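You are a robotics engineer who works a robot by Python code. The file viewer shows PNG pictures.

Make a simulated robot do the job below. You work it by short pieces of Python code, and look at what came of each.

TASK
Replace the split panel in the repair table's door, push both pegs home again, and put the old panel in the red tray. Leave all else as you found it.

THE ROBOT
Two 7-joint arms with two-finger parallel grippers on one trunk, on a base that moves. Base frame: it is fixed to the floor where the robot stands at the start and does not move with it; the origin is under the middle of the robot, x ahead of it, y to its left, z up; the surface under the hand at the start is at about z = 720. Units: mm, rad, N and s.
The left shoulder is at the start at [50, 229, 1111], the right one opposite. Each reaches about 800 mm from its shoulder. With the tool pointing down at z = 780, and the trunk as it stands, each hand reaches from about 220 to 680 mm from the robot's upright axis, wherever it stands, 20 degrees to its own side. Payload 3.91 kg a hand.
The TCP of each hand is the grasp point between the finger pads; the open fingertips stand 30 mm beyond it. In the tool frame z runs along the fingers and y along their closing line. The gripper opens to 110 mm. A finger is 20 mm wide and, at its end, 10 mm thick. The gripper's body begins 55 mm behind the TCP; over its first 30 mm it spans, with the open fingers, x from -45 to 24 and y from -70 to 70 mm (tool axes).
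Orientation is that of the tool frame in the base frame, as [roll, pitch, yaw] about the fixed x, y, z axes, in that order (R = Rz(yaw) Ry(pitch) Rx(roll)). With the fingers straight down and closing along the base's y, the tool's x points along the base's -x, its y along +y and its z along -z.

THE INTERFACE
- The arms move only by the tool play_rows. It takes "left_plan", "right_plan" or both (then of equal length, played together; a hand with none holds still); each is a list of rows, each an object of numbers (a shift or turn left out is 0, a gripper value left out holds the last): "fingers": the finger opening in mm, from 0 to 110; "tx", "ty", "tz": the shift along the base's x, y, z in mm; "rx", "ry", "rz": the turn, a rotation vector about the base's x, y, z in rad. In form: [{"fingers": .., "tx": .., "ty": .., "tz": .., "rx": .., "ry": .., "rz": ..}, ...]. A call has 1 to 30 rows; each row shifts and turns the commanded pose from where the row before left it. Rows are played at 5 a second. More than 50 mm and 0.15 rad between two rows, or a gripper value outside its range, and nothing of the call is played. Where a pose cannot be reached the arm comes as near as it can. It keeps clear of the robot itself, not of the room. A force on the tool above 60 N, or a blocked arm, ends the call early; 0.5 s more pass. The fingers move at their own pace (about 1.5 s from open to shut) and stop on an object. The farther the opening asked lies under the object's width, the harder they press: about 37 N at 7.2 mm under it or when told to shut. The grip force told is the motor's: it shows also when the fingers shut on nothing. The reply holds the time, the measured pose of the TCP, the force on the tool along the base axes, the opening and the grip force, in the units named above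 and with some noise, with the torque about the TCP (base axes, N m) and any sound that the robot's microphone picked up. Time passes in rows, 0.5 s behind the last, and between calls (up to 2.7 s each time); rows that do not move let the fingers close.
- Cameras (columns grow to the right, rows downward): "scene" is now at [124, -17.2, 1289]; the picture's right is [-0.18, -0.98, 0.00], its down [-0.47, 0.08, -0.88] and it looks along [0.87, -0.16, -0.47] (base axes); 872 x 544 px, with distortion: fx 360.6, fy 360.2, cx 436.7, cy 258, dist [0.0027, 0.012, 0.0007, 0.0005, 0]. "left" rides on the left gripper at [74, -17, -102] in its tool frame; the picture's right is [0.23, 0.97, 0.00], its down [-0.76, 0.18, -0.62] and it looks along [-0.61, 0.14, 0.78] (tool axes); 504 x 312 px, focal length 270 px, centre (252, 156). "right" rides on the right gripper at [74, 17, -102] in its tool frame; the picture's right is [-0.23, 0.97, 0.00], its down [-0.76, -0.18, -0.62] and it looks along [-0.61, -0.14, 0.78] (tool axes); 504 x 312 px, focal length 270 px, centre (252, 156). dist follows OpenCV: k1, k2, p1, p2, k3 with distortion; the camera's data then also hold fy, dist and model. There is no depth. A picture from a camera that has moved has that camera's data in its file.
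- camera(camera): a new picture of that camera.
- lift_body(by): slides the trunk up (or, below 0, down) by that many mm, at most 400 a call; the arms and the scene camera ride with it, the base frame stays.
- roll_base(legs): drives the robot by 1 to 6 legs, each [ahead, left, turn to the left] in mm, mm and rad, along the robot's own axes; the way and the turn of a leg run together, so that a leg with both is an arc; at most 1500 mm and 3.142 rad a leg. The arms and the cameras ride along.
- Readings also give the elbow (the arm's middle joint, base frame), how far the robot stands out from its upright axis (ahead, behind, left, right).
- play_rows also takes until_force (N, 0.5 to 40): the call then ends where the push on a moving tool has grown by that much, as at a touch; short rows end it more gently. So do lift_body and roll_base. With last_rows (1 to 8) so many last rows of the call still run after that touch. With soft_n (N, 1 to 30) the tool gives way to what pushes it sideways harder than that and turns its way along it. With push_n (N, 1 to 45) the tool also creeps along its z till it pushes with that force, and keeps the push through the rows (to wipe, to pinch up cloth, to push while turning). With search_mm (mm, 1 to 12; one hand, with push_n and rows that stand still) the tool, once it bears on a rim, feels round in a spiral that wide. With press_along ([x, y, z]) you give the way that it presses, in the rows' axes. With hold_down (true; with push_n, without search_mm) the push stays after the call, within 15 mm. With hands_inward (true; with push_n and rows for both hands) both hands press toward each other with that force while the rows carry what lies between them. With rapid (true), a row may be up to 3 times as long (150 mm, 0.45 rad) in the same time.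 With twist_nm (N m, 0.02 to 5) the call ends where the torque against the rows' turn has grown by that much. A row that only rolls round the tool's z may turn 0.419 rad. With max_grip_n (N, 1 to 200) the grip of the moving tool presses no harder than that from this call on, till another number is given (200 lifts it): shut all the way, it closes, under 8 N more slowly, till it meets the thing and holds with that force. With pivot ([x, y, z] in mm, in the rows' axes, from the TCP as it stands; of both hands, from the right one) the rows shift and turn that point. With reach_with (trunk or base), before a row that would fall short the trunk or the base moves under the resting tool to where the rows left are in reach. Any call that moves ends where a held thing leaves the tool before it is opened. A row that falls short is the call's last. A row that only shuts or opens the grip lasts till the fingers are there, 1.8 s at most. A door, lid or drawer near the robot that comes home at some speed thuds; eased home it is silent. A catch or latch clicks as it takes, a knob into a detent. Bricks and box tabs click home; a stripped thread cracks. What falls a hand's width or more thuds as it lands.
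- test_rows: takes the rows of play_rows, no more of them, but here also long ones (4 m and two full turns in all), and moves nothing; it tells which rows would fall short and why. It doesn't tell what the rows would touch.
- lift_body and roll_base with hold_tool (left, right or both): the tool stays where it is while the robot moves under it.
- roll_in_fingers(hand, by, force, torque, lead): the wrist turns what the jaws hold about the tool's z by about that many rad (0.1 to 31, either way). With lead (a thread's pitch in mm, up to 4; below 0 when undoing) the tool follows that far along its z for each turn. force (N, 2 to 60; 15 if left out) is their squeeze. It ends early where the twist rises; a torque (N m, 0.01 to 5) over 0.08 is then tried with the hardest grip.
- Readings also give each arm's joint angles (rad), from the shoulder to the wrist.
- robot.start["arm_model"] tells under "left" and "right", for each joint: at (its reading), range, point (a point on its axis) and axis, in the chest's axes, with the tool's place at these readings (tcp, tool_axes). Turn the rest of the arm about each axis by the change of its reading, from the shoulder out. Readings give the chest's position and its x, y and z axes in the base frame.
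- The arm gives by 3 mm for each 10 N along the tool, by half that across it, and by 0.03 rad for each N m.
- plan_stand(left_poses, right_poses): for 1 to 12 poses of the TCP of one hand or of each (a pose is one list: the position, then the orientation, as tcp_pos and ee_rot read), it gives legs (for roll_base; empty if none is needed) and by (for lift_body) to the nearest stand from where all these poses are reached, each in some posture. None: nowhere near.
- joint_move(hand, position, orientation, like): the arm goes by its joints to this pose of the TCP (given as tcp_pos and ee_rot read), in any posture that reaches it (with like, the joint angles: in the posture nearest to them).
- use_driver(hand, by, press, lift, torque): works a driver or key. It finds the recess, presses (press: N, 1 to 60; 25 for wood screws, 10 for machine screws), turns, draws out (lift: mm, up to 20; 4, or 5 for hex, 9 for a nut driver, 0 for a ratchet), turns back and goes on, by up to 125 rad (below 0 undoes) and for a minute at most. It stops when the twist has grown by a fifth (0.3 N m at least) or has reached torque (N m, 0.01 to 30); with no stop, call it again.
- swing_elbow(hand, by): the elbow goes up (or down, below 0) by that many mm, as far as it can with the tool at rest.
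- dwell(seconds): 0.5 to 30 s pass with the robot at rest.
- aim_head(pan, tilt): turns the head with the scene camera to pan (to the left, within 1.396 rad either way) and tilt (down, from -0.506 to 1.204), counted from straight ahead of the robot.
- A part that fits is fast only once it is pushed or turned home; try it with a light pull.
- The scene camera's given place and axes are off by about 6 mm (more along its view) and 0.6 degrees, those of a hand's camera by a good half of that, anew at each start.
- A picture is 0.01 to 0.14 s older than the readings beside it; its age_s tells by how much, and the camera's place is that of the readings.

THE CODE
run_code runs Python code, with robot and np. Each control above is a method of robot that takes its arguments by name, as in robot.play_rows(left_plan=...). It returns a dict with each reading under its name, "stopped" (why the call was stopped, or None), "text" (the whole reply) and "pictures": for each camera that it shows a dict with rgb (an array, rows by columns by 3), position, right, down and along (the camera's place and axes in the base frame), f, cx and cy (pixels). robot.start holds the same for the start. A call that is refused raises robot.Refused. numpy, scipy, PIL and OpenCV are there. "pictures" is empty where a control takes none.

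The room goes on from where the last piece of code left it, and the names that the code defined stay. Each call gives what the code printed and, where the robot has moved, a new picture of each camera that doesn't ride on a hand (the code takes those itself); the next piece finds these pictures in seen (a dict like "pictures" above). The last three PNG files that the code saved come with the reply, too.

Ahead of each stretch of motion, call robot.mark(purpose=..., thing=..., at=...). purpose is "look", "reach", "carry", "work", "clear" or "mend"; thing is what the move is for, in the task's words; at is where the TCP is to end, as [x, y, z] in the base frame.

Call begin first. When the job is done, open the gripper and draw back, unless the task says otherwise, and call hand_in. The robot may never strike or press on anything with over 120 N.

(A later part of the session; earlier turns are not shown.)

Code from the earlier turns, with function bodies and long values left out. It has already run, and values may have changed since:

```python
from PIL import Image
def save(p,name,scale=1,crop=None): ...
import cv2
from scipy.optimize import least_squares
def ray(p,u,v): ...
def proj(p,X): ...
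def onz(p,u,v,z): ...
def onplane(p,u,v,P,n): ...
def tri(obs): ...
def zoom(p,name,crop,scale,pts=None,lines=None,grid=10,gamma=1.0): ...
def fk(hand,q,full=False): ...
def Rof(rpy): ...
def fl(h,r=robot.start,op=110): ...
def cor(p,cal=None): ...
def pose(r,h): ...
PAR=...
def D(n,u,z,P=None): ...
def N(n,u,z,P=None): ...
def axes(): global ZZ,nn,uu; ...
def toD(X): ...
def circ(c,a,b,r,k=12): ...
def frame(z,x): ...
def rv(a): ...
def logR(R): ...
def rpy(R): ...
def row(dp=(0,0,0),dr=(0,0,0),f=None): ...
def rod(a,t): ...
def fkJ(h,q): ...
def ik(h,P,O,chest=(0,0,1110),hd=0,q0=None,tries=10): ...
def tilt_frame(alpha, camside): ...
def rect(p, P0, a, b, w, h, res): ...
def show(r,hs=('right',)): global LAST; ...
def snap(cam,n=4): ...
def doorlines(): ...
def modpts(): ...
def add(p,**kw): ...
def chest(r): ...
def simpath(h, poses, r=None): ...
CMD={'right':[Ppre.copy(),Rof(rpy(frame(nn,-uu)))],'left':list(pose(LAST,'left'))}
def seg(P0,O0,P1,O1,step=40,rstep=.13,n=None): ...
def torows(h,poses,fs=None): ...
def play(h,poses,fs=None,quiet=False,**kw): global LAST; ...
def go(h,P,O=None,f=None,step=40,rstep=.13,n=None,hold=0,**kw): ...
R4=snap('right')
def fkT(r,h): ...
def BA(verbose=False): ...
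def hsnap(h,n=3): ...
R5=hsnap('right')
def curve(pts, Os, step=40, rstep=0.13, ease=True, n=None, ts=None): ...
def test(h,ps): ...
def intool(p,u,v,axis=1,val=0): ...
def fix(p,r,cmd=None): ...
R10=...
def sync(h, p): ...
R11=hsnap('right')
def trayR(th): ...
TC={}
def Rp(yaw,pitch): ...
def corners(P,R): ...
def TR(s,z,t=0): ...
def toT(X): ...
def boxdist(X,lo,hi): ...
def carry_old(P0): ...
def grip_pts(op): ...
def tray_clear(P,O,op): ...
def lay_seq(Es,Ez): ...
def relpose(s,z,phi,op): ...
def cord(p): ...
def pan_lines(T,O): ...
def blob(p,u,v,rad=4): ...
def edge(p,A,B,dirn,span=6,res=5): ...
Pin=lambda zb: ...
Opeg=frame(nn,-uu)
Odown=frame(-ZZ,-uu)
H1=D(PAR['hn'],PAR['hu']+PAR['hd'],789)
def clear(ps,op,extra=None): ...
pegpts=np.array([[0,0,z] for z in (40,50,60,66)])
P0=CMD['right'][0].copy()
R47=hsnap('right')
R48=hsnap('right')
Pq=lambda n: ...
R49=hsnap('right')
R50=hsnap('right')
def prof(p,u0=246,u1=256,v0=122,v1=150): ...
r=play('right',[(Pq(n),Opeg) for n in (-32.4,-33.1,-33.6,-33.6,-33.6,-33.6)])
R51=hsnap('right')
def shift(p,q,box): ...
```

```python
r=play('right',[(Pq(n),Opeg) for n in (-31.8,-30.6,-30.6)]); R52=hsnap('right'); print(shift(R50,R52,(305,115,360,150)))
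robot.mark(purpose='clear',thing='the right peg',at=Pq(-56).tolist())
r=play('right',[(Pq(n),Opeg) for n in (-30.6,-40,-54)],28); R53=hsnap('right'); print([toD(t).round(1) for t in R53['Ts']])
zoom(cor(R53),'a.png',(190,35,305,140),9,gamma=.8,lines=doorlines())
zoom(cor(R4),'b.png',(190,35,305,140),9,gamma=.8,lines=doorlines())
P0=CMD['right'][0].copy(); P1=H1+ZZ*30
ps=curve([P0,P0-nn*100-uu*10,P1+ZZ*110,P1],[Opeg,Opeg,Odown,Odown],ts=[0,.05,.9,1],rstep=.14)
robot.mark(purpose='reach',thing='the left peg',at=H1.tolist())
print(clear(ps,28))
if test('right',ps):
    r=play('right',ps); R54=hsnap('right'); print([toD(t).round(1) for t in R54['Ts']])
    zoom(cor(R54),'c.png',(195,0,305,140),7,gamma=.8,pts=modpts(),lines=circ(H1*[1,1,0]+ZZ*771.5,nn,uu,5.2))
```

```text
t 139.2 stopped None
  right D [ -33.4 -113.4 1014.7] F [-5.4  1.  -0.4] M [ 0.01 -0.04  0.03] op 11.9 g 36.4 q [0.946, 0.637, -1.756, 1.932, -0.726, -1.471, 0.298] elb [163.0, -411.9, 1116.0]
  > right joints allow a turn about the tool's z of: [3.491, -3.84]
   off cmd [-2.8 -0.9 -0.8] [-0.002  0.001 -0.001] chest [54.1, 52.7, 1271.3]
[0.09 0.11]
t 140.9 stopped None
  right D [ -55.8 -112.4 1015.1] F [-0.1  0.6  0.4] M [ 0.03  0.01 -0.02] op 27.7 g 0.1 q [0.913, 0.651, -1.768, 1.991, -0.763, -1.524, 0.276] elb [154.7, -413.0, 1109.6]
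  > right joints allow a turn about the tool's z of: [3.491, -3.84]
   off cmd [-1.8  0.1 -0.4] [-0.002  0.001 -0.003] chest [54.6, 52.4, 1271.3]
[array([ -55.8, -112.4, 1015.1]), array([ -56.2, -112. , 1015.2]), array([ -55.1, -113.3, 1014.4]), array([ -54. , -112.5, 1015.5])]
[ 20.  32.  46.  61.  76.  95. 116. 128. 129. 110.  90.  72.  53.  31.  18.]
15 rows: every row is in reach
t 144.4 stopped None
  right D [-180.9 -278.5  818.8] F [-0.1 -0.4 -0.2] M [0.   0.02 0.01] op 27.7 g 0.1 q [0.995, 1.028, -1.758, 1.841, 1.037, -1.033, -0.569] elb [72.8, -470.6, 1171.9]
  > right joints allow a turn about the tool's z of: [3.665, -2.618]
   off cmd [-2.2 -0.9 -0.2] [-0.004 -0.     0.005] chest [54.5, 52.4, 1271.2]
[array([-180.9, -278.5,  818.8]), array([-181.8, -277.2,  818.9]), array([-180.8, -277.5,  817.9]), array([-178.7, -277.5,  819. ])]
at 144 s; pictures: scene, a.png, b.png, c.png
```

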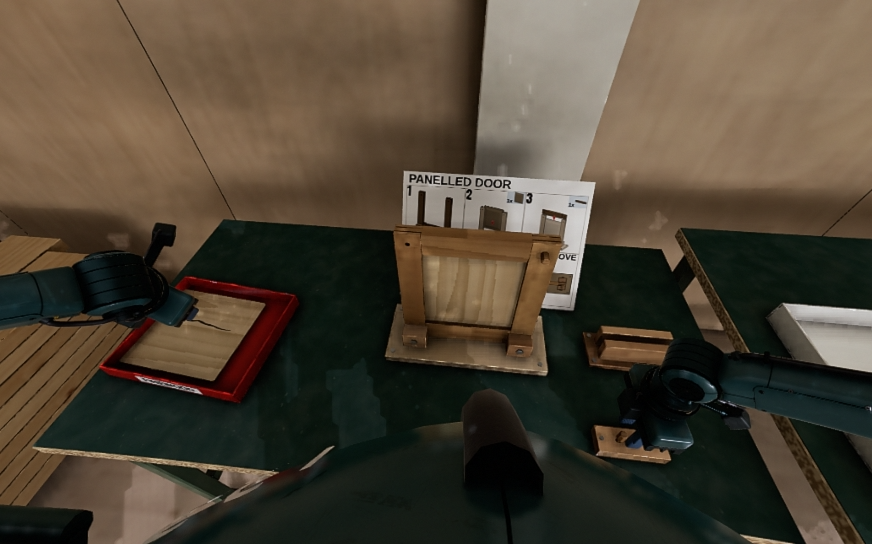

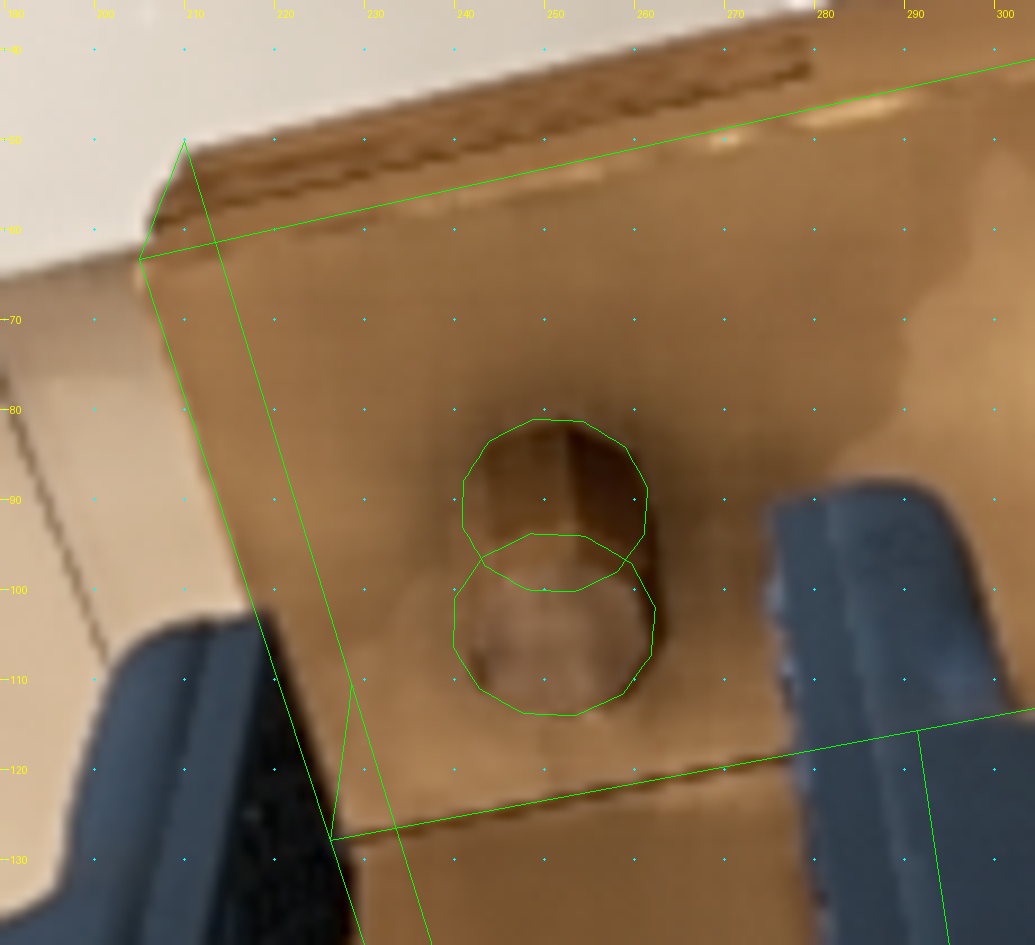

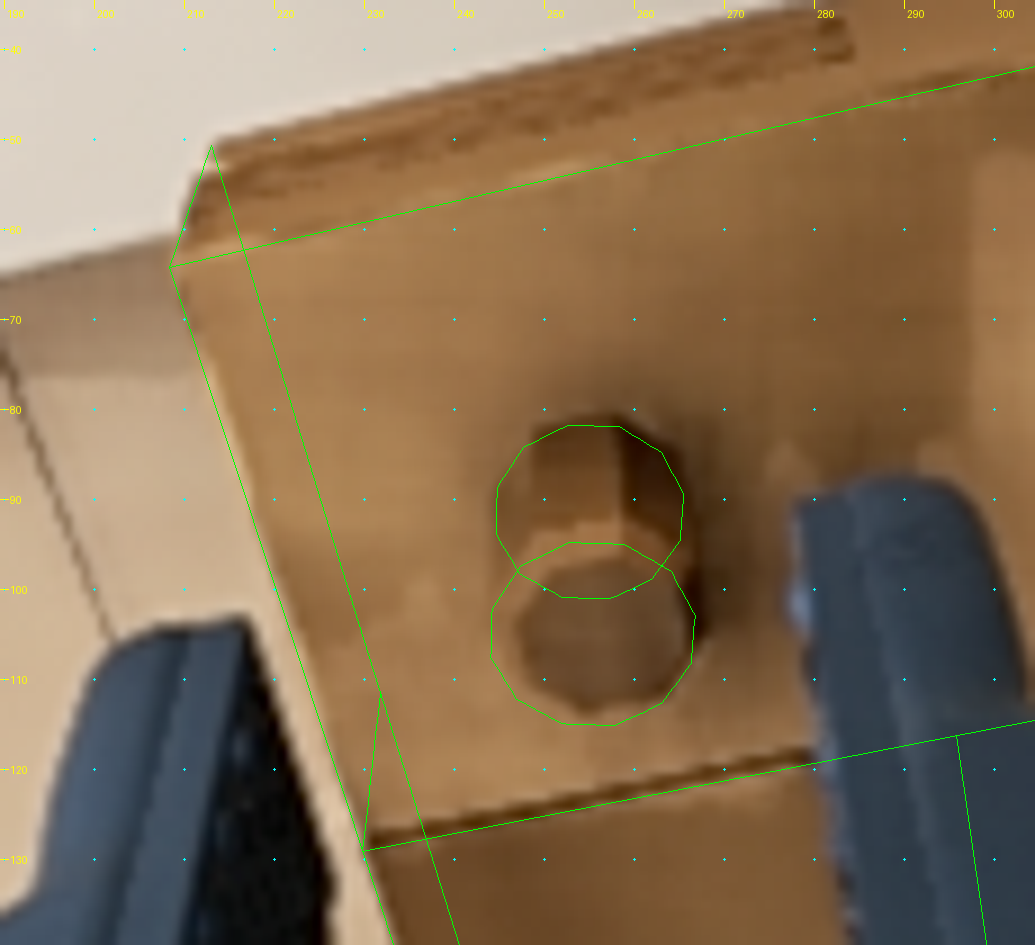

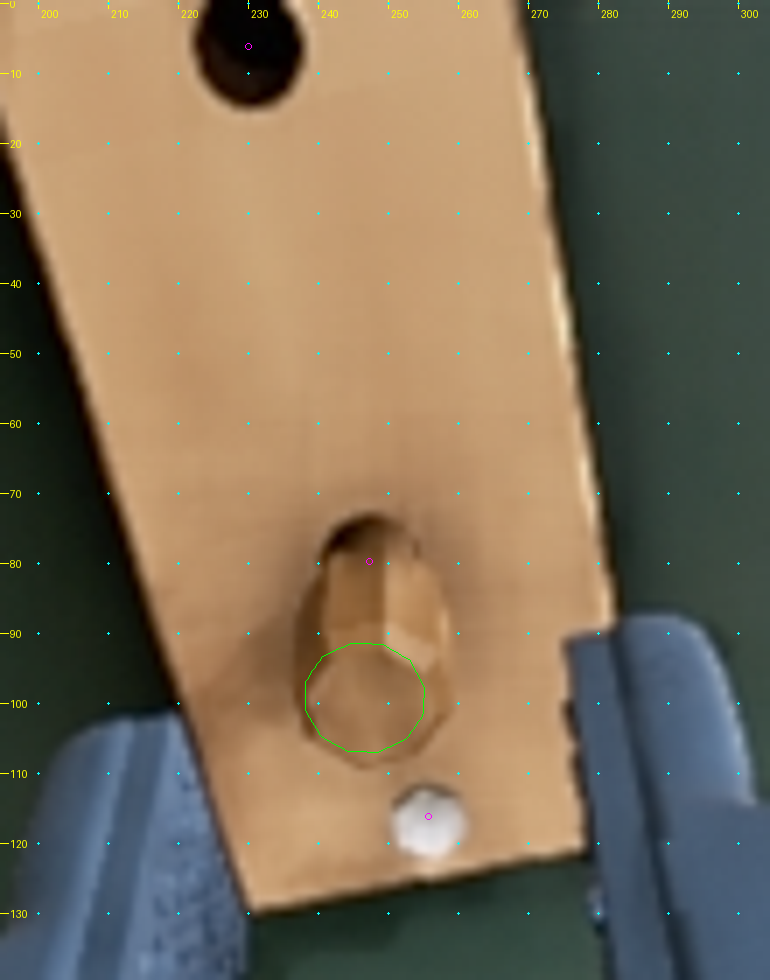

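```python
CMD['right']=[R54['T'].copy(),rv(logR(R54['O']@Odown.T)*.7)@Odown]
ps=seg(*CMD['right'],H1-nn*.5+uu*.5,Odown,n=3)
r=play('right',ps+[ps[-1]]*2,[26,24,24,0,0]); R55=hsnap('right'); print([toD(t).round(1) for t in R55['Ts']])
if 10.5<r['right_opening']<13.5:
    P0=CMD['right'][0].copy(); P1=D(-80,PAR['pgu'],PAR['pgz'])
    ps=[(P0+ZZ*d,Odown) for d in (4,14,30)]+curve([P0+ZZ*30,P0+ZZ*160,P1-nn*90,P1],[Odown,Opeg,Opeg],ts=[0,.9,1],rstep=.14,step=45)
    cl=clear(ps,12,pegpts); print(cl)
    robot.mark(purpose='carry',thing='the left peg',at=P1.tolist())
    if cl[5:].min()>10 and test('right',ps):
        r=play('right',ps); R56=hsnap('right'); S56=snap('scene',6); print([toD(t).round(1) for t in R56['Ts']])
        zoom(cor(R56),'b.png',(205,40,305,150),9,gamma=.7,pts=modpts())
        zoom(cor(S56),'c.png',(365,215,445,295),11,gamma=.7)
        X=onplane(cor(R56),*blob(R56,*proj(cor(R56),D(0,PAR['pgu'],PAR['pgz'])),7),D(0,0,0),nn); print(R56['O'].T@(X-R56['T']))
```

```text
t 146.3 stopped None
  right D [-176.6 -278.   787.1] F [-0.4  0.  -1. ] M [-0.02  0.02  0.03] op 11.7 g 37.3 q [0.942, 0.972, -1.763, 1.735, 1.028, -0.967, -0.585] elb [82.6, -462.0, 1154.8]
  > left_mean force: [-0.13, -0.29, -0.27]
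  > right_mean force: [-0.08, 0.3, 0.35]
  > right joints allow a turn about the tool's z of: [4.712, -2.618]
   off cmd [ 2.6 -1.  -1.9] [ 0.002  0.004 -0.002] chest [54.5, 52.4, 1271.2]
[array([-176.6, -278. ,  787.1]), array([-177.7, -278.1,  788. ]), array([-178.1, -277.5,  786.5]), array([-179.2, -277. ,  789. ])]
[  0.   0.   0.   0.  12.  44.  81. 119. 128. 121. 111. 100.  88.  75.  60.  45.  28.  14.]
18 rows: every row is in reach
t 150.4 stopped None
  right D [ -77.2  112.5 1011.8] F [0.2 0.2 0.5] M [0.01 0.   0.  ] op 11.7 g 36.7 q [0.976, -0.103, -1.873, 1.475, -0.539, -1.756, 0.253] elb [276.6, -217.8, 1095.6]
  > right joints allow a turn about the tool's z of: [3.142, -3.84]
   off cmd [ 2.8 -0.  -3.1] [ 0.001  0.001 -0.002] chest [54.6, 52.4, 1271.3]
[array([ -77.2,  112.5, 1011.8]), array([ -76.5,  114.7, 1011. ]), array([ -77. ,  113.2, 1010.6]), array([ -80. ,  112.5, 1014.9])]
[ 1.053 -3.461 76.83 ]
at 150 s; pictures: scene, b.png, c.png
```

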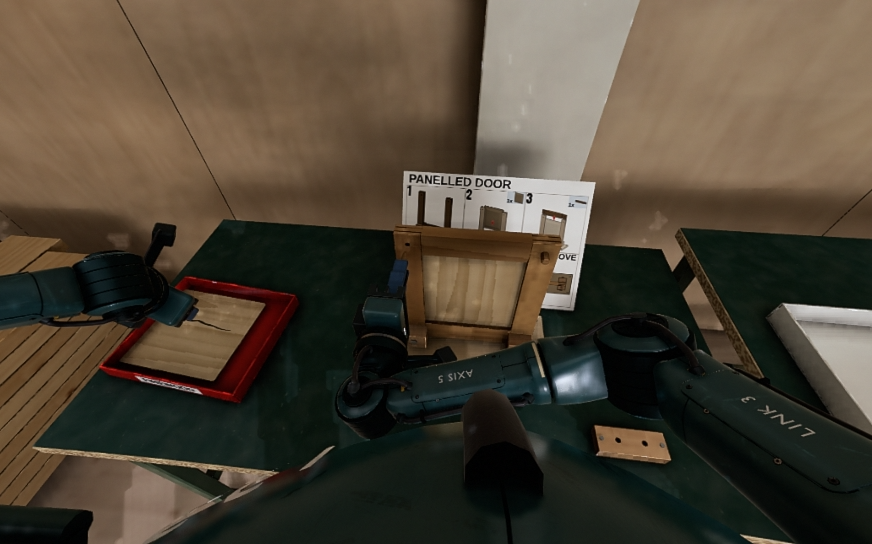

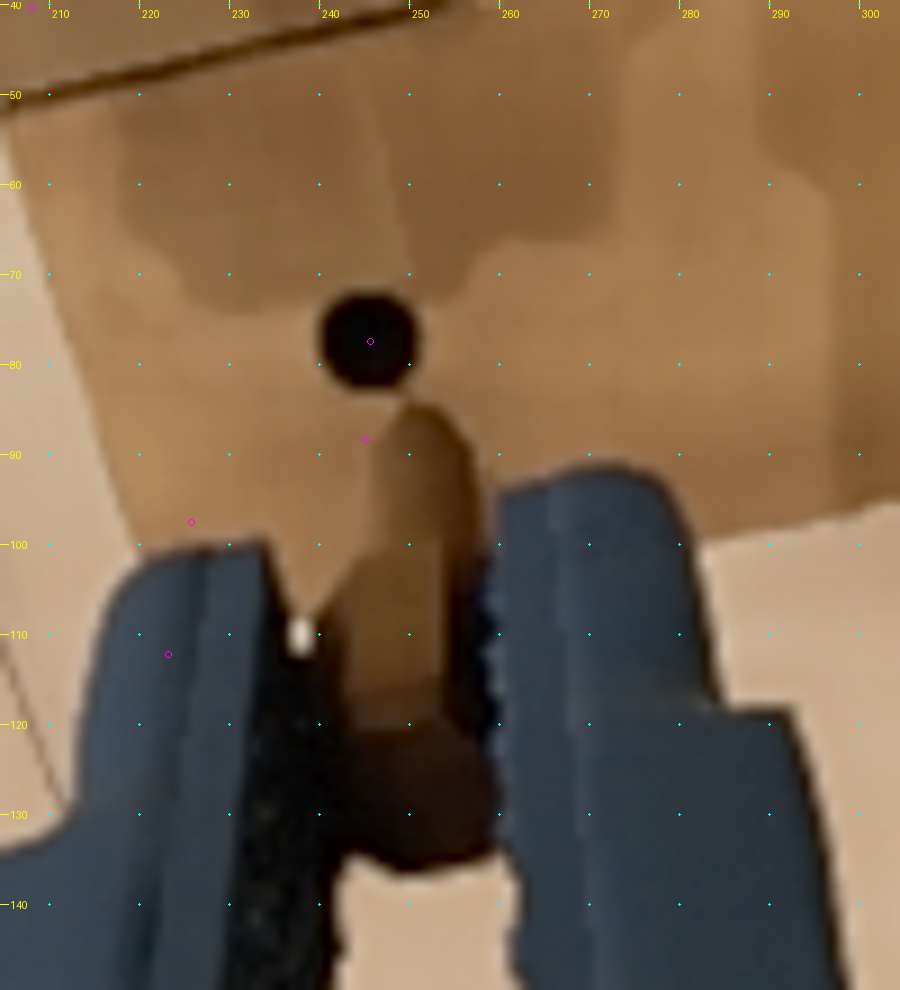

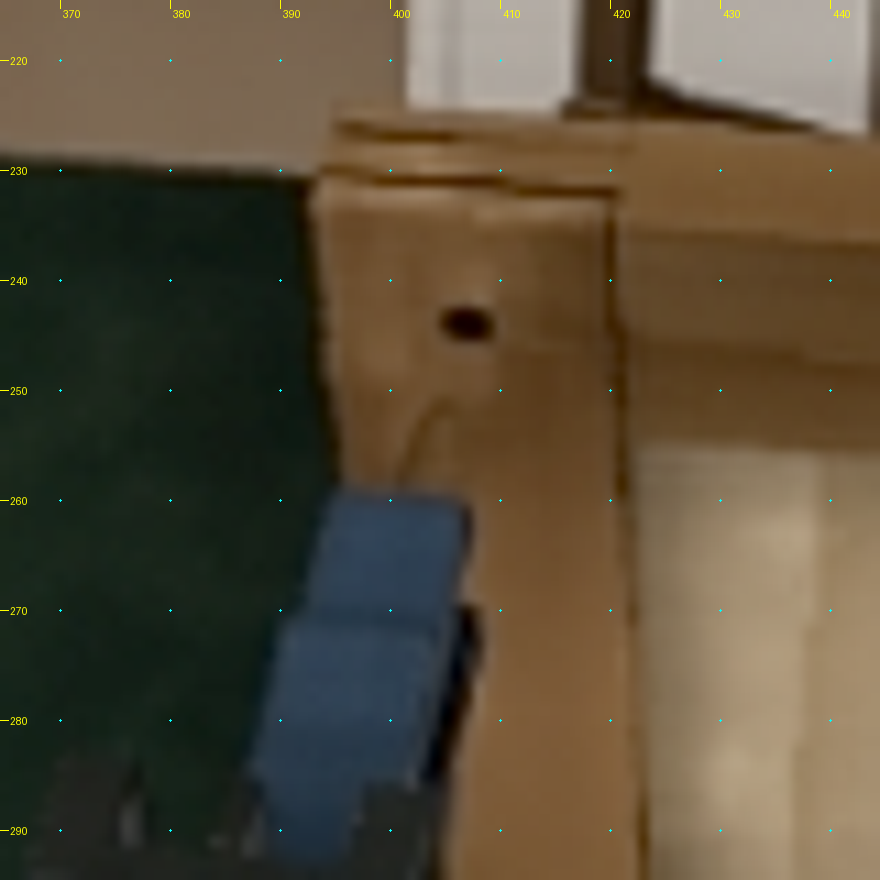

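```python
tip=R56['T']+R56['O']@np.array([-0.4,0,63]); d=X-tip; d-=nn*(d@nn); print(np.array([nn,uu,ZZ])@d)
robot.mark(purpose='work',thing='the left peg',at=D(-32.3,112.5,1015).tolist())
CMD['right']=[R56['T'].copy(),Opeg]
P0=R56['T']+d+ZZ*.3; n0=toD(P0)[0]; Pq=lambda n,P0=P0,n0=n0: P0+nn*(n-n0)
ps=[(Pq(n),Opeg) for n in (-74,-70,-66,-62,-58,-54,-50,-46,-42,-38.5,-35.5,-33,-31,-29,-27.5,-26,-26,-26)]
r=play('right',ps,until_force=17); R57=hsnap('right'); print([toD(t).round(1) for t in R57['Ts']])
zoom(cor(R57),'a.png',(190,50,305,155),9,gamma=.7)
zoom(cor(R11),'b.png',(190,50,305,155),9,gamma=.7)
print(prof(R11)); print(prof(R57))
```

```text
[ 0.    -1.468  3.455]
t 152.5 stopped stopped in row 8 (right hand): the force on the tool changed by as much as was asked; the commanded pose now lies on the row's line, as far along as the tool got
  right D [ -61.6  110.5 1016.9] F [-2.8  0.1  0.2] M [0.06 0.02 0.01] op 11.7 g 36.7 q [1.011, -0.093, -1.859, 1.468, -0.508, -1.723, 0.255] elb [282.6, -219.7, 1102.8]
  > right joints allow a turn about the tool's z of: [3.142, -3.84]
  > stopped in row 8 (right hand): the force on the tool changed by as much as was asked; the commanded pose now lies on the row's line, as far along as the tool got
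   off cmd [-35.6  -1.6   1.8] [ 0.001  0.003 -0.002] chest [53.5, 52.4, 1271.5]
[array([ -61.6,  110.5, 1016.9]), array([ -62. ,  111.1, 1018.4]), array([ -62. ,  111.4, 1019.3]), array([ -61.6,  110.5, 1016.9])]
[24, 23, 23, 23, 24, 25, 23, 22, 22, 23, 22, 21, 20, 19, 17, 25, 48, 55, 54, 54, 57, 77, 121, 151, 152, 151, 151, 151]
[19, 11, 5, 5, 6, 6, 7, 7, 6, 6, 6, 6, 6, 6, 5, 13, 68, 136, 159, 155, 153, 153, 153, 153, 154, 154, 154, 155]
at 153 s; pictures: scene, a.png, b.png
```

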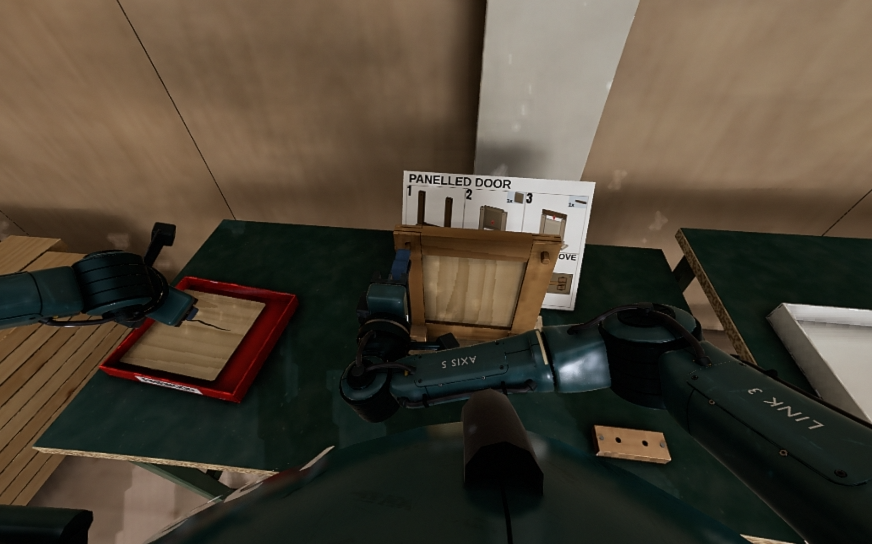

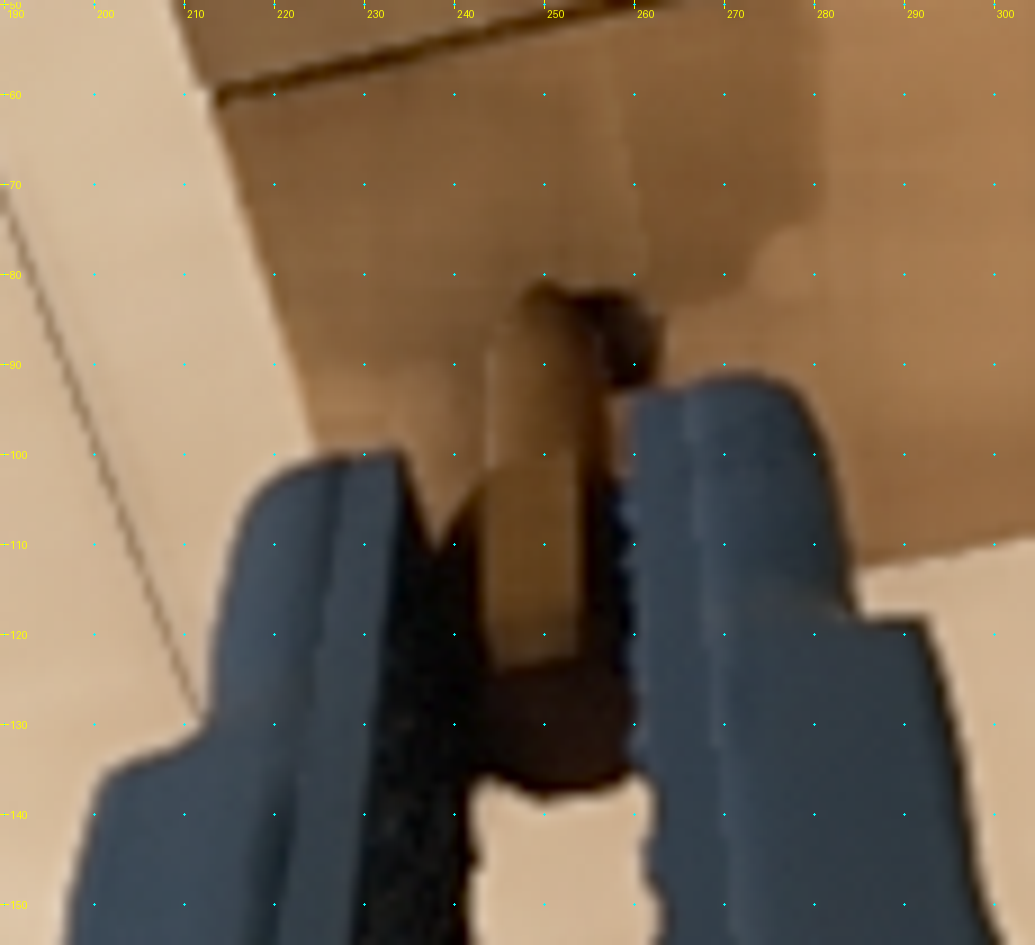

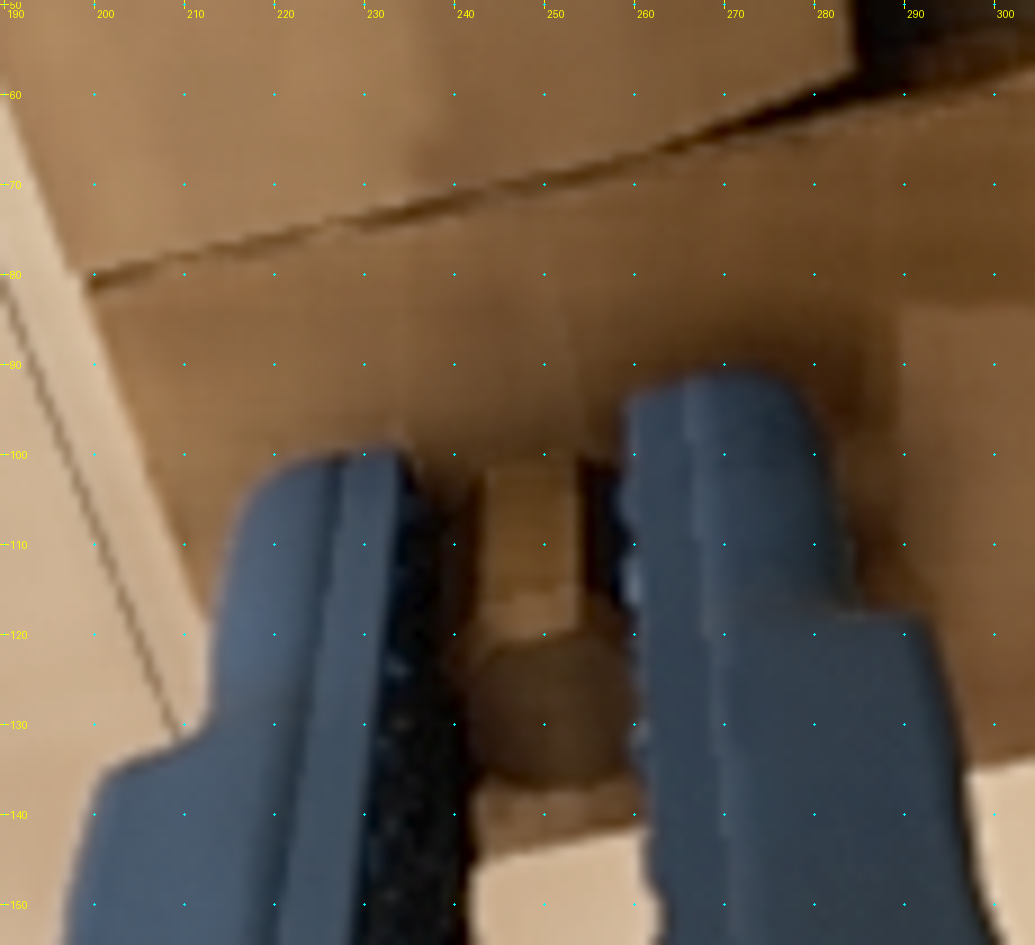

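```python
q=cor(R57); mp=np.array([[1,0,63],[6,0,32.3],[4.8,0,15.3],[-4.8,0,15.3]])+[-0.4,0,0]; cen=np.array([-0.4,0,23])
def moved(x,pts): return (pts-cen)@rv([0,x[2],0]).T+cen+[x[0],0,x[1]]
pv=lambda pts: proj(q,R57['T']+pts@R57['O'].T)[:,1]
dv=np.array([80.6-84.3,101-100.3,123.2-120.2,138.3-136.8])
sol=least_squares(lambda x:pv(moved(x,mp))-pv(mp)-dv,[0,0,0]); print(sol.x,sol.fun,pv(mp))
tipT,baseT=moved(sol.x,np.array([[-0.4,0,63],[-0.4,0,32.3]])); print(tipT,baseT)
X=onplane(q,256.8,87.4,D(0,0,0),nn); print(toD(X),R57['O'].T@(X-R57['T']))
Opeg2=Opeg@rv([0,-sol.x[2],0]); print(np.array([nn,uu,ZZ])@Opeg2@(tipT-baseT))
CMD['right']=[R57['T']+nn*1.2,Opeg]
Pq=lambda nt: X+nn*nt-Opeg2@tipT
robot.mark(purpose='mend',thing='the left peg',at=Pq(-3).tolist())
r=play('right',[(R57['T']-nn*3,Opeg),(Pq(-5),Opeg2),(Pq(-3),Opeg2)]); R58=hsnap('right'); S58=snap('scene',6); print([toD(t).round(1) for t in R58['Ts']])
zoom(cor(R58),'a.png',(205,50,305,150),9,gamma=.7,pts=[X])
zoom(cor(S58),'b.png',(375,225,435,285),14,gamma=.7,pts=[R58['T']+R58['O']@tipT,R58['T']+R58['O']@baseT,X])
```

```text
[-2.025  2.033  0.095] [ 0.004 -0.009  0.008 -0.003] [ 85.57  101.096 119.443 135.297]
[ 1.357  0.    64.854] [-1.546  0.    34.291]
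[  -0.     111.57  1013.834] [-0.904  3.613 61.786]
[30.7 -0.   0. ]
t 153.5 stopped None
  right D [ -65.2  107.6 1015.1] F [0.6 0.2 0.6] M [ 0.01 -0.02  0.04] op 11.7 g 37.2 q [1.026, -0.028, -1.89, 1.55, -0.534, -1.66, 0.271] elb [276.7, -241.5, 1105.2]
  > right joints allow a turn about the tool's z of: [3.142, -3.84]
   off cmd [2.5 0.8 1.3] [0.001 0.002 0.001] chest [53.9, 52.3, 1271.5]
[array([ -65.2,  107.6, 1015.1]), array([ -67.1,  106.6, 1015.3]), array([ -66.8,  106.8, 1015.5]), array([ -67.7,  106.8, 1013.8])]
at 154 s; pictures: scene, a.png, b.png
```

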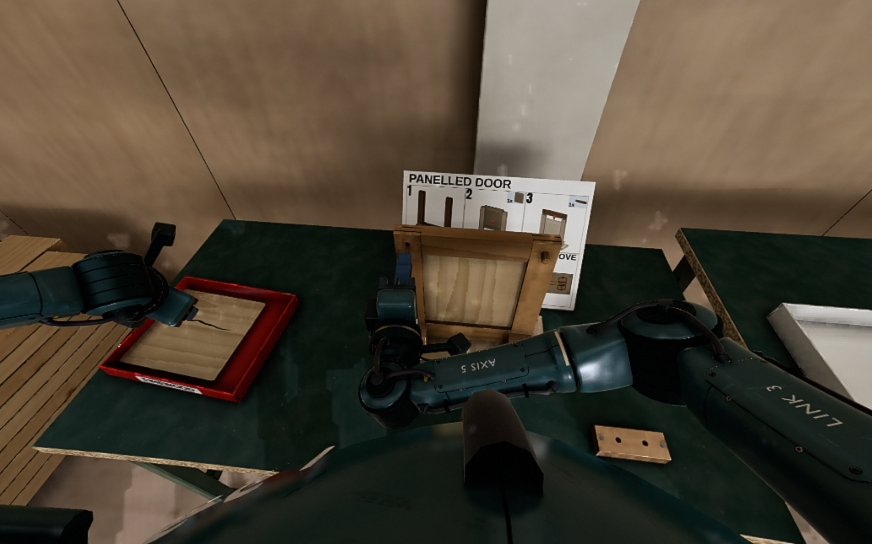

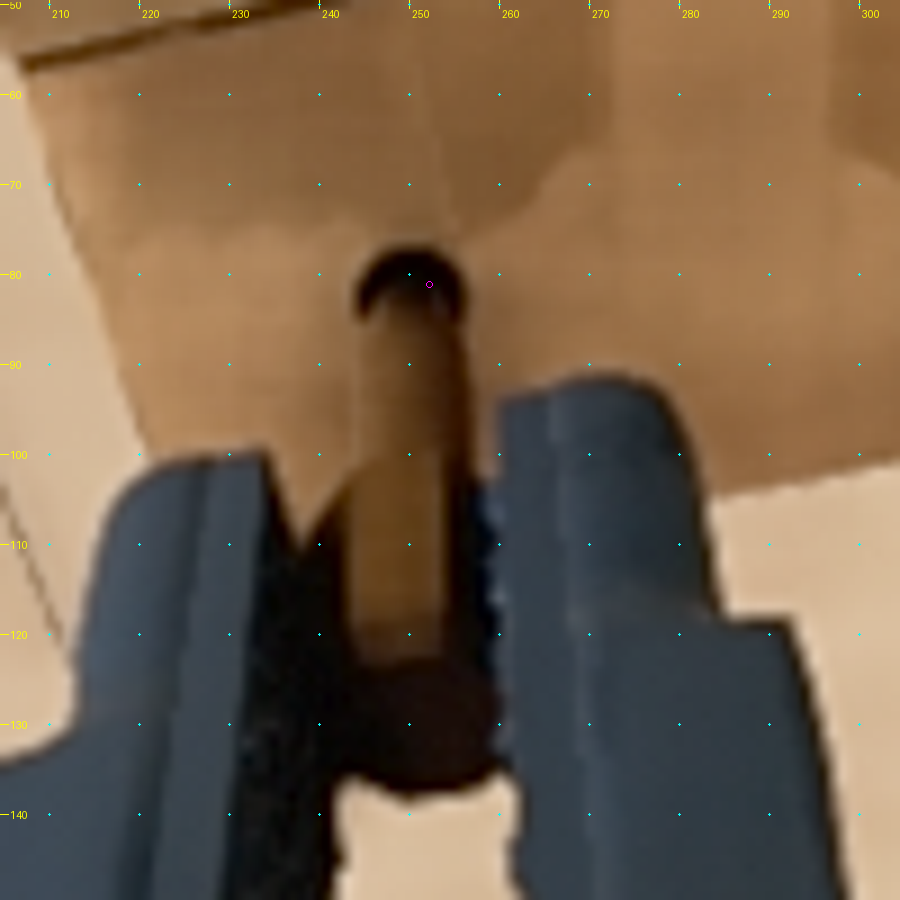

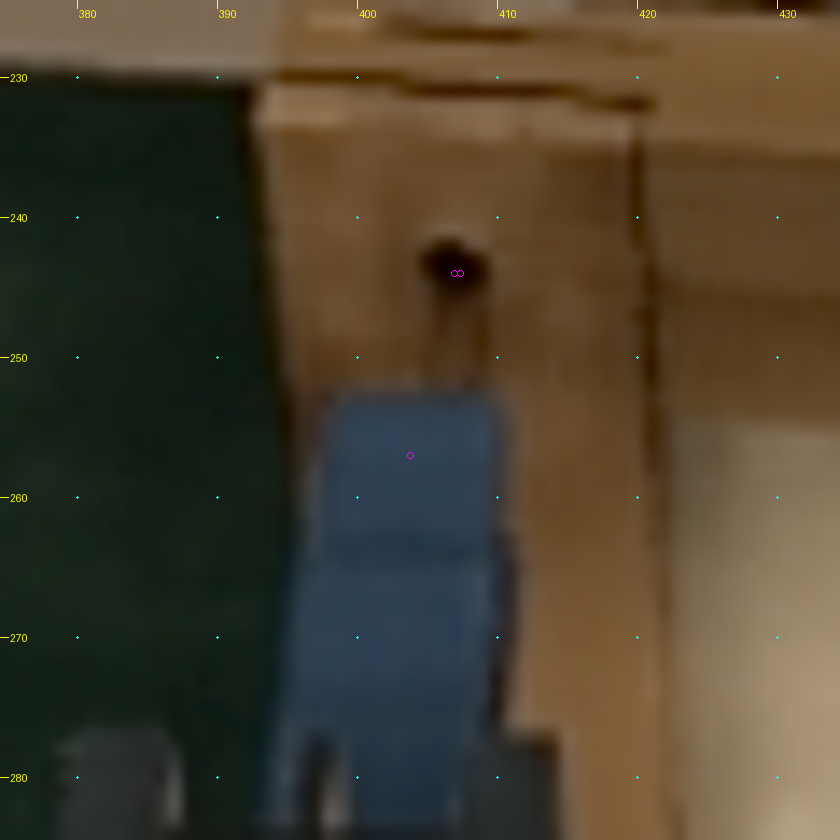

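```python
sol=least_squares(lambda x:np.r_[pv(moved(x,mp))-pv(mp)-dv,(x[1]+1.2)*10],[0,0,0]); print(sol.x,sol.fun)
tipT,baseT=moved(sol.x,np.array([[-0.4,0,63],[-0.4,0,32.3]])); print(tipT,baseT)
X=onplane(cor(R58),250.3,82.6,D(0,0,0),nn); tip=R58['T']+R58['O']@tipT; print(toD(X),toD(tip))
CMD['right']=[R58['T'].copy(),Opeg2]; Opeg3=Opeg@rv([0,-sol.x[2],0])
Pq=lambda nt: X+nn*nt-Opeg3@tipT
robot.mark(purpose='work',thing='the left peg',at=Pq(30.5).tolist())
r=play('right',[(Pq(n),Opeg3) for n in (-3.5,-2,0,2,4,6.5,9,12,12,12)],until_force=6); R59=hsnap('right'); S59=snap('scene',6); print([toD(t).round(1) for t in R59['Ts']])
if 'right_mean force' in r: print(np.array([nn,uu,ZZ])@np.array(r['right_mean force']))
zoom(cor(R59),'a.png',(205,50,305,150),8,gamma=.7,pts=[X])
```

```text
[-0.064 -1.199  0.08 ] [ 0.043 -0.3   -0.136  0.426  0.009]
[ 2.728  0.    61.673] [ 0.278  0.    31.071]
[  -0.     112.323 1015.246] [  -4.48   110.352 1015.083]
t 155.7 stopped None
  right D [ -49.6  108.5 1014.6] F [0.2 0.2 1.2] M [-0.02  0.02  0.02] op 11.7 g 37.4 q [1.028, -0.042, -1.869, 1.491, -0.525, -1.625, 0.278] elb [280.6, -239.2, 1108.4]
  > left_mean force: [0.53, -0.02, 0.14]
  > right_mean force: [-0.49, -0.23, 0.66]
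  > right joints allow a turn about the tool's z of: [3.142, -3.84]
   off cmd [ 0.1 -1.6 -0.6] [-0.  0.  0.] chest [53.8, 52.2, 1271.5]
[array([ -49.6,  108.5, 1014.6]), array([ -52. ,  110.2, 1014.1]), array([ -51.2,  109.2, 1015.3]), array([ -49.7,  110.1, 1015.2])]
[-0.377 -0.389  0.66 ]
at 156 s; pictures: scene, a.png
```

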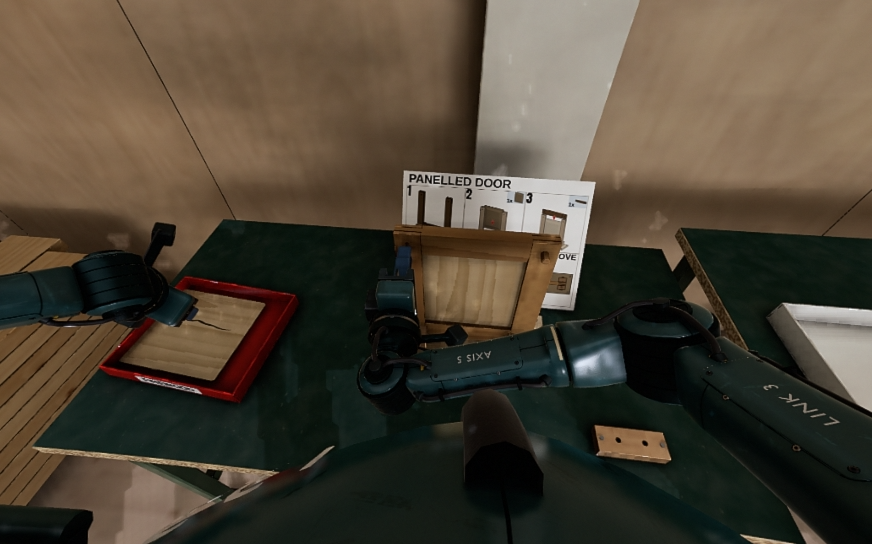

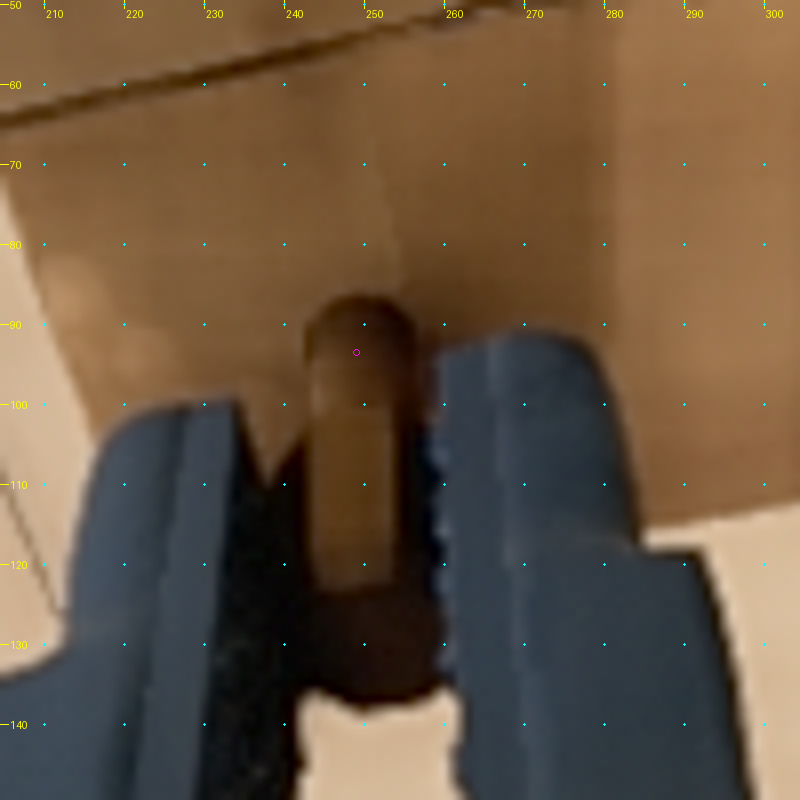

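```python
r=play('right',[(Pq(n),Opeg3) for n in (15,19,23,26,28.5,30.5,32.5,34.5,36,37,37,37)],until_force=16); R60=hsnap('right'); print([toD(t).round(1) for t in R60['Ts']])
if 'right_mean force' in r: print(np.array([nn,uu,ZZ])@np.array(r['right_mean force']))
print(toD(R60['T']+R60['O']@baseT), prof(R60))
zoom(cor(R60),'a.png',(190,50,305,155),9,gamma=.7,lines=doorlines())
```

```text
t 158.3 stopped None
  right D [ -30.9  110.2 1015.3] F [-9.6 -1.9  0.7] M [ 0.   -0.06 -0.1 ] op 11.7 g 36.7 q [1.051, -0.047, -1.866, 1.433, -0.503, -1.569, 0.304] elb [283.4, -239.8, 1114.0]
  > left_mean force: [0.0, -0.01, -0.25]
  > right_mean force: [-9.64, 1.03, 1.83]
  > right joints allow a turn about the tool's z of: [3.142, -3.84]
   off cmd [-6.2  0.   0.1] [ 0.001 -0.002  0.001] chest [53.3, 52.0, 1271.4]
[array([ -30.9,  110.2, 1015.3]), array([ -31.5,  109.2, 1015.6]), array([ -31. ,  109.4, 1015.5]), array([ -24.7,  110.1, 1015.2])]
[-9.379 -2.455  1.83 ]
[  -0.18   111.942 1015.517] [15, 8, 5, 6, 6, 6, 6, 6, 6, 6, 7, 6, 6, 6, 6, 7, 20, 46, 55, 69, 110, 143, 146, 146, 146, 147, 148, 150]
at 158 s; pictures: scene, a.png
```

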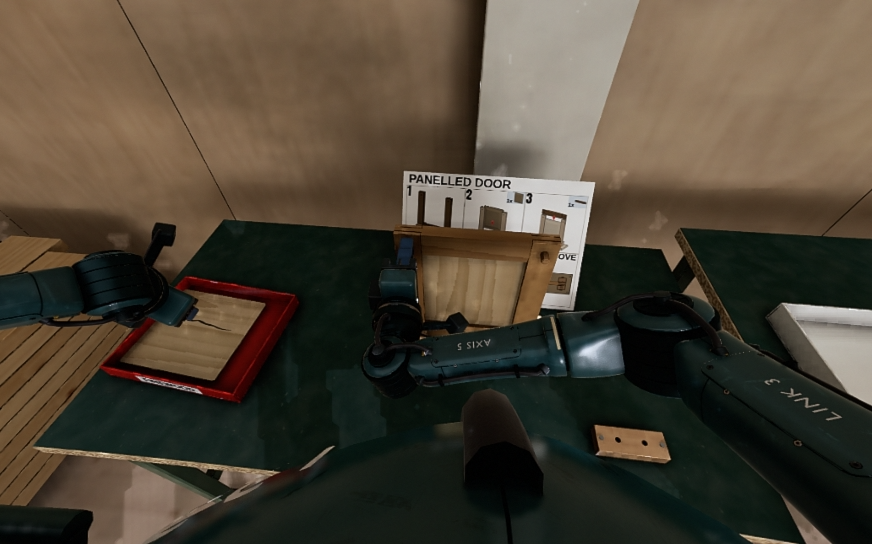

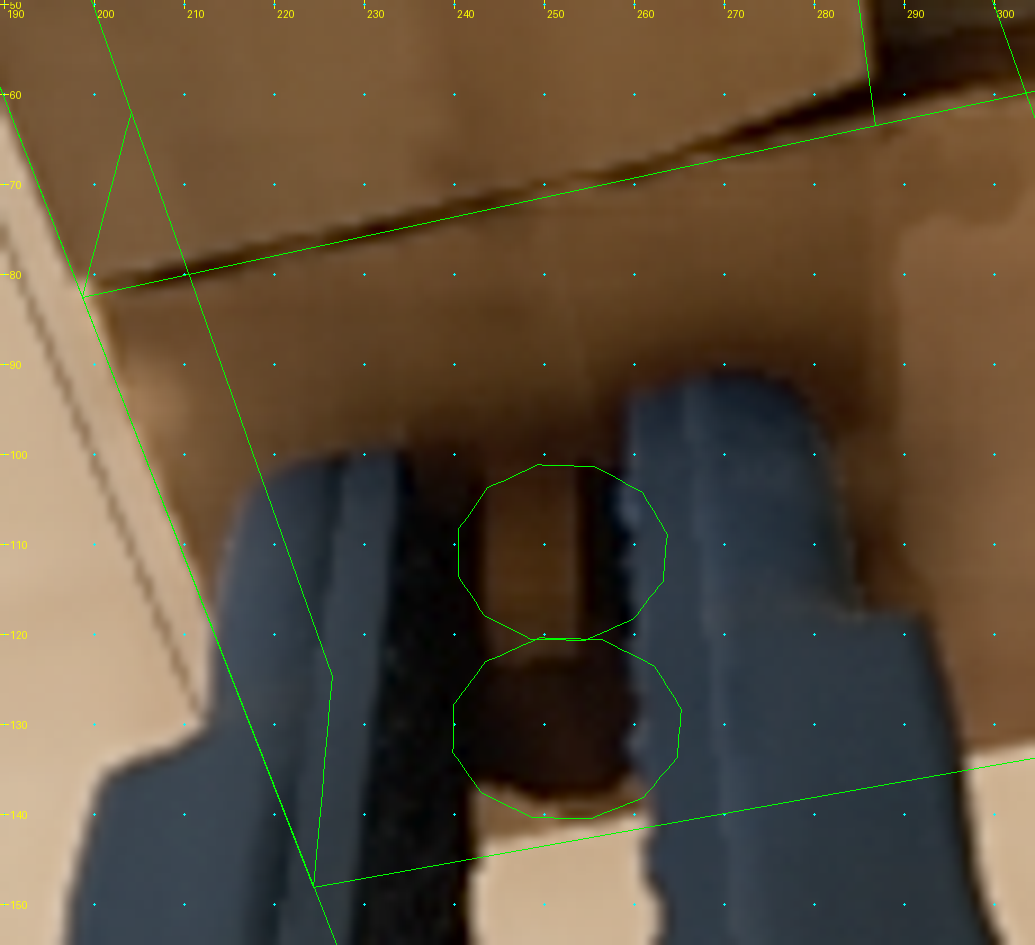

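```python
robot.mark(purpose='clear',thing='the left peg',at=D(-57,111.5,1014).tolist())
r=play('right',[(Pq(34),Opeg3),(Pq(33),Opeg3),(Pq(33),Opeg3),(Pq(22),Opeg3),(D(-56,111.5,1014),Opeg)],[0,0,28,28,28]); R61=hsnap('right'); print([toD(t).round(1) for t in R61['Ts']])
for p,nm in ((R61,'a.png'),(R10,'b.png')):
    a=rect(cor(p),D(0,140,1042),-uu,-ZZ,58,55,14); Image.fromarray((255*(a/255.)**.75).astype(np.uint8)).save(nm)
```

```text
t 160.1 stopped None
  right D [ -56.5  109.4 1013.5] F [0.6 0.4 0.4] M [ 0.   -0.01 -0.03] op 27.4 g 0.1 q [1.002, -0.091, -1.855, 1.443, -0.518, -1.705, 0.264] elb [278.8, -225.9, 1101.5]
  > right joints allow a turn about the tool's z of: [3.142, -3.84]
   off cmd [-0.5 -2.1 -0.5] [ 0.001  0.001 -0.004] chest [54.9, 51.0, 1273.1]
[array([ -56.5,  109.4, 1013.5]), array([ -56.3,  110.8, 1014. ]), array([ -54.9,  109. , 1016. ]), array([ -56. ,  111.5, 1014. ])]
at 160 s; pictures: scene, a.png, b.png
```

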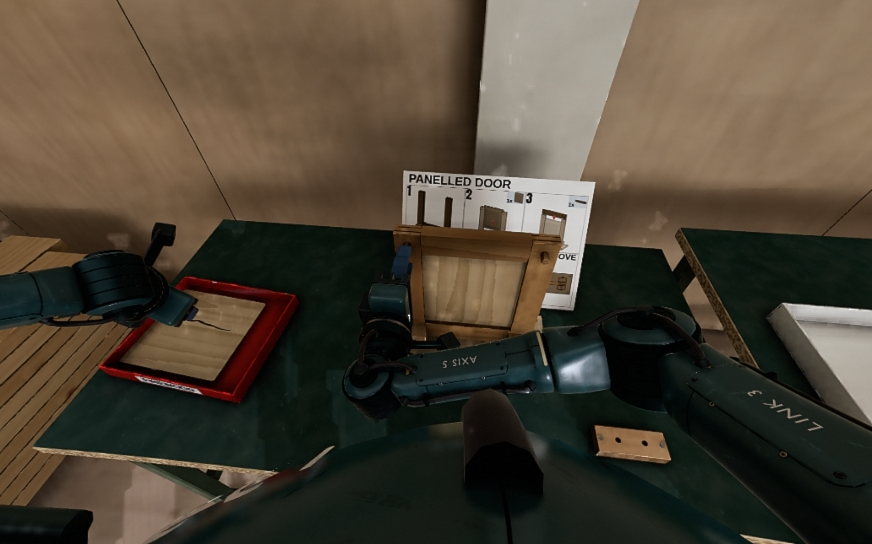

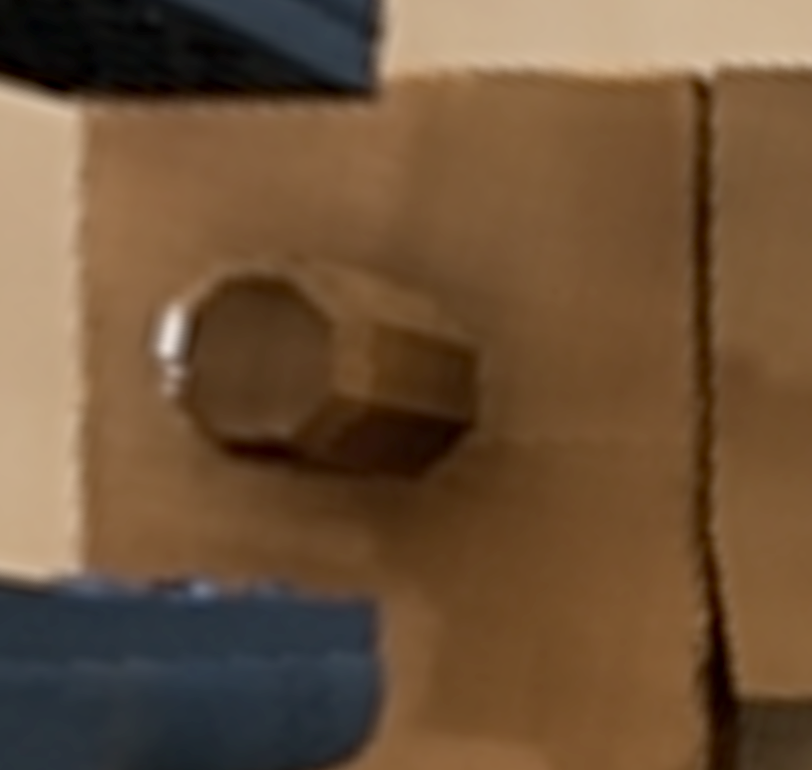

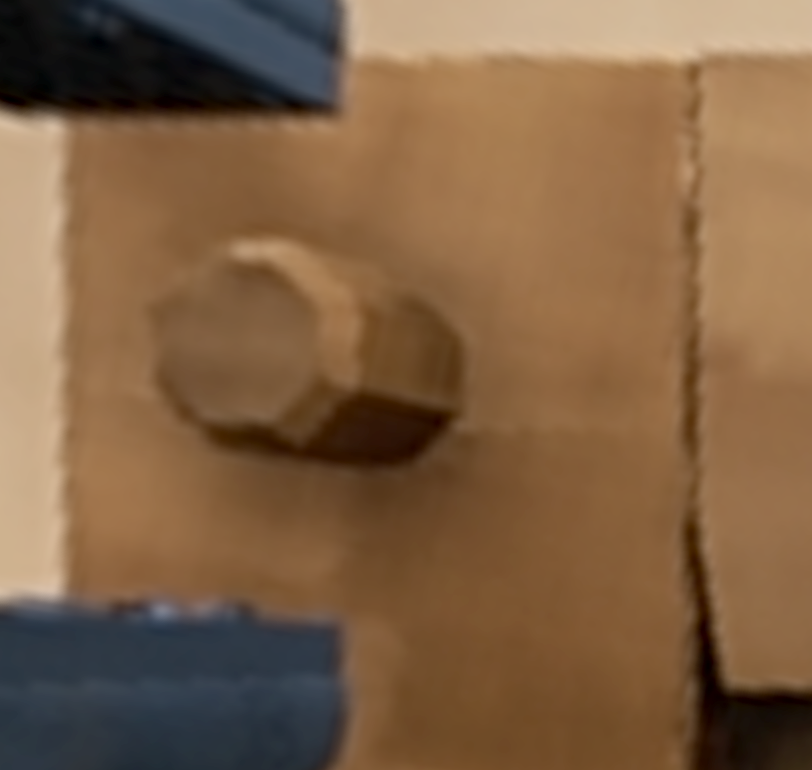

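```python
P0=CMD['right'][0].copy(); P1=D(-165,-215,1030); O1=rv(uu*0.75)@Opeg
ps=curve([P0,P0-nn*80-uu*10,P1+uu*120,P1],[Opeg,O1],step=45)
robot.mark(purpose='clear',thing='the door',at=P1.tolist())
print(clear(ps,110))
if test('right',ps):
    r=play('right',ps,110)
S62=snap('scene',6); L62=hsnap('left')
zoom(cor(S62),'a.png',(375,205,585,385),6,gamma=.75,pts=[D(-PAR['pgl'],s*PAR['pgu'],PAR['pgz']) for s in (1,-1)],grid=0)
tcs=[TC[k] for k in ('NR','FR','FL','NL')]
zoom(cor(S62),'b.png',(80,250,320,420),4,gamma=.8,grid=0,lines=[(tcs[i],tcs[(i+1)%4]) for i in range(4)])
save(L62,'c.png',2); print(r['left_opening'],r['right_opening'])
```

```text
[ 41.  62.  78.  89.  96.  99.  92.  93. 101. 114. 122.]
11 rows: right hand would fall short: row 9, 10, 11 (row 9: joint 4 at its end (1 is at the shoulder); short by 31.0 mm and 0.052 rad; the last pose is in reach with the trunk moved by -300.0 mm; with reach_with the robot looks for a place from which the rows are in reach)
76.1 27.4
at 160 s; pictures: scene, a.png, b.png, c.png
```

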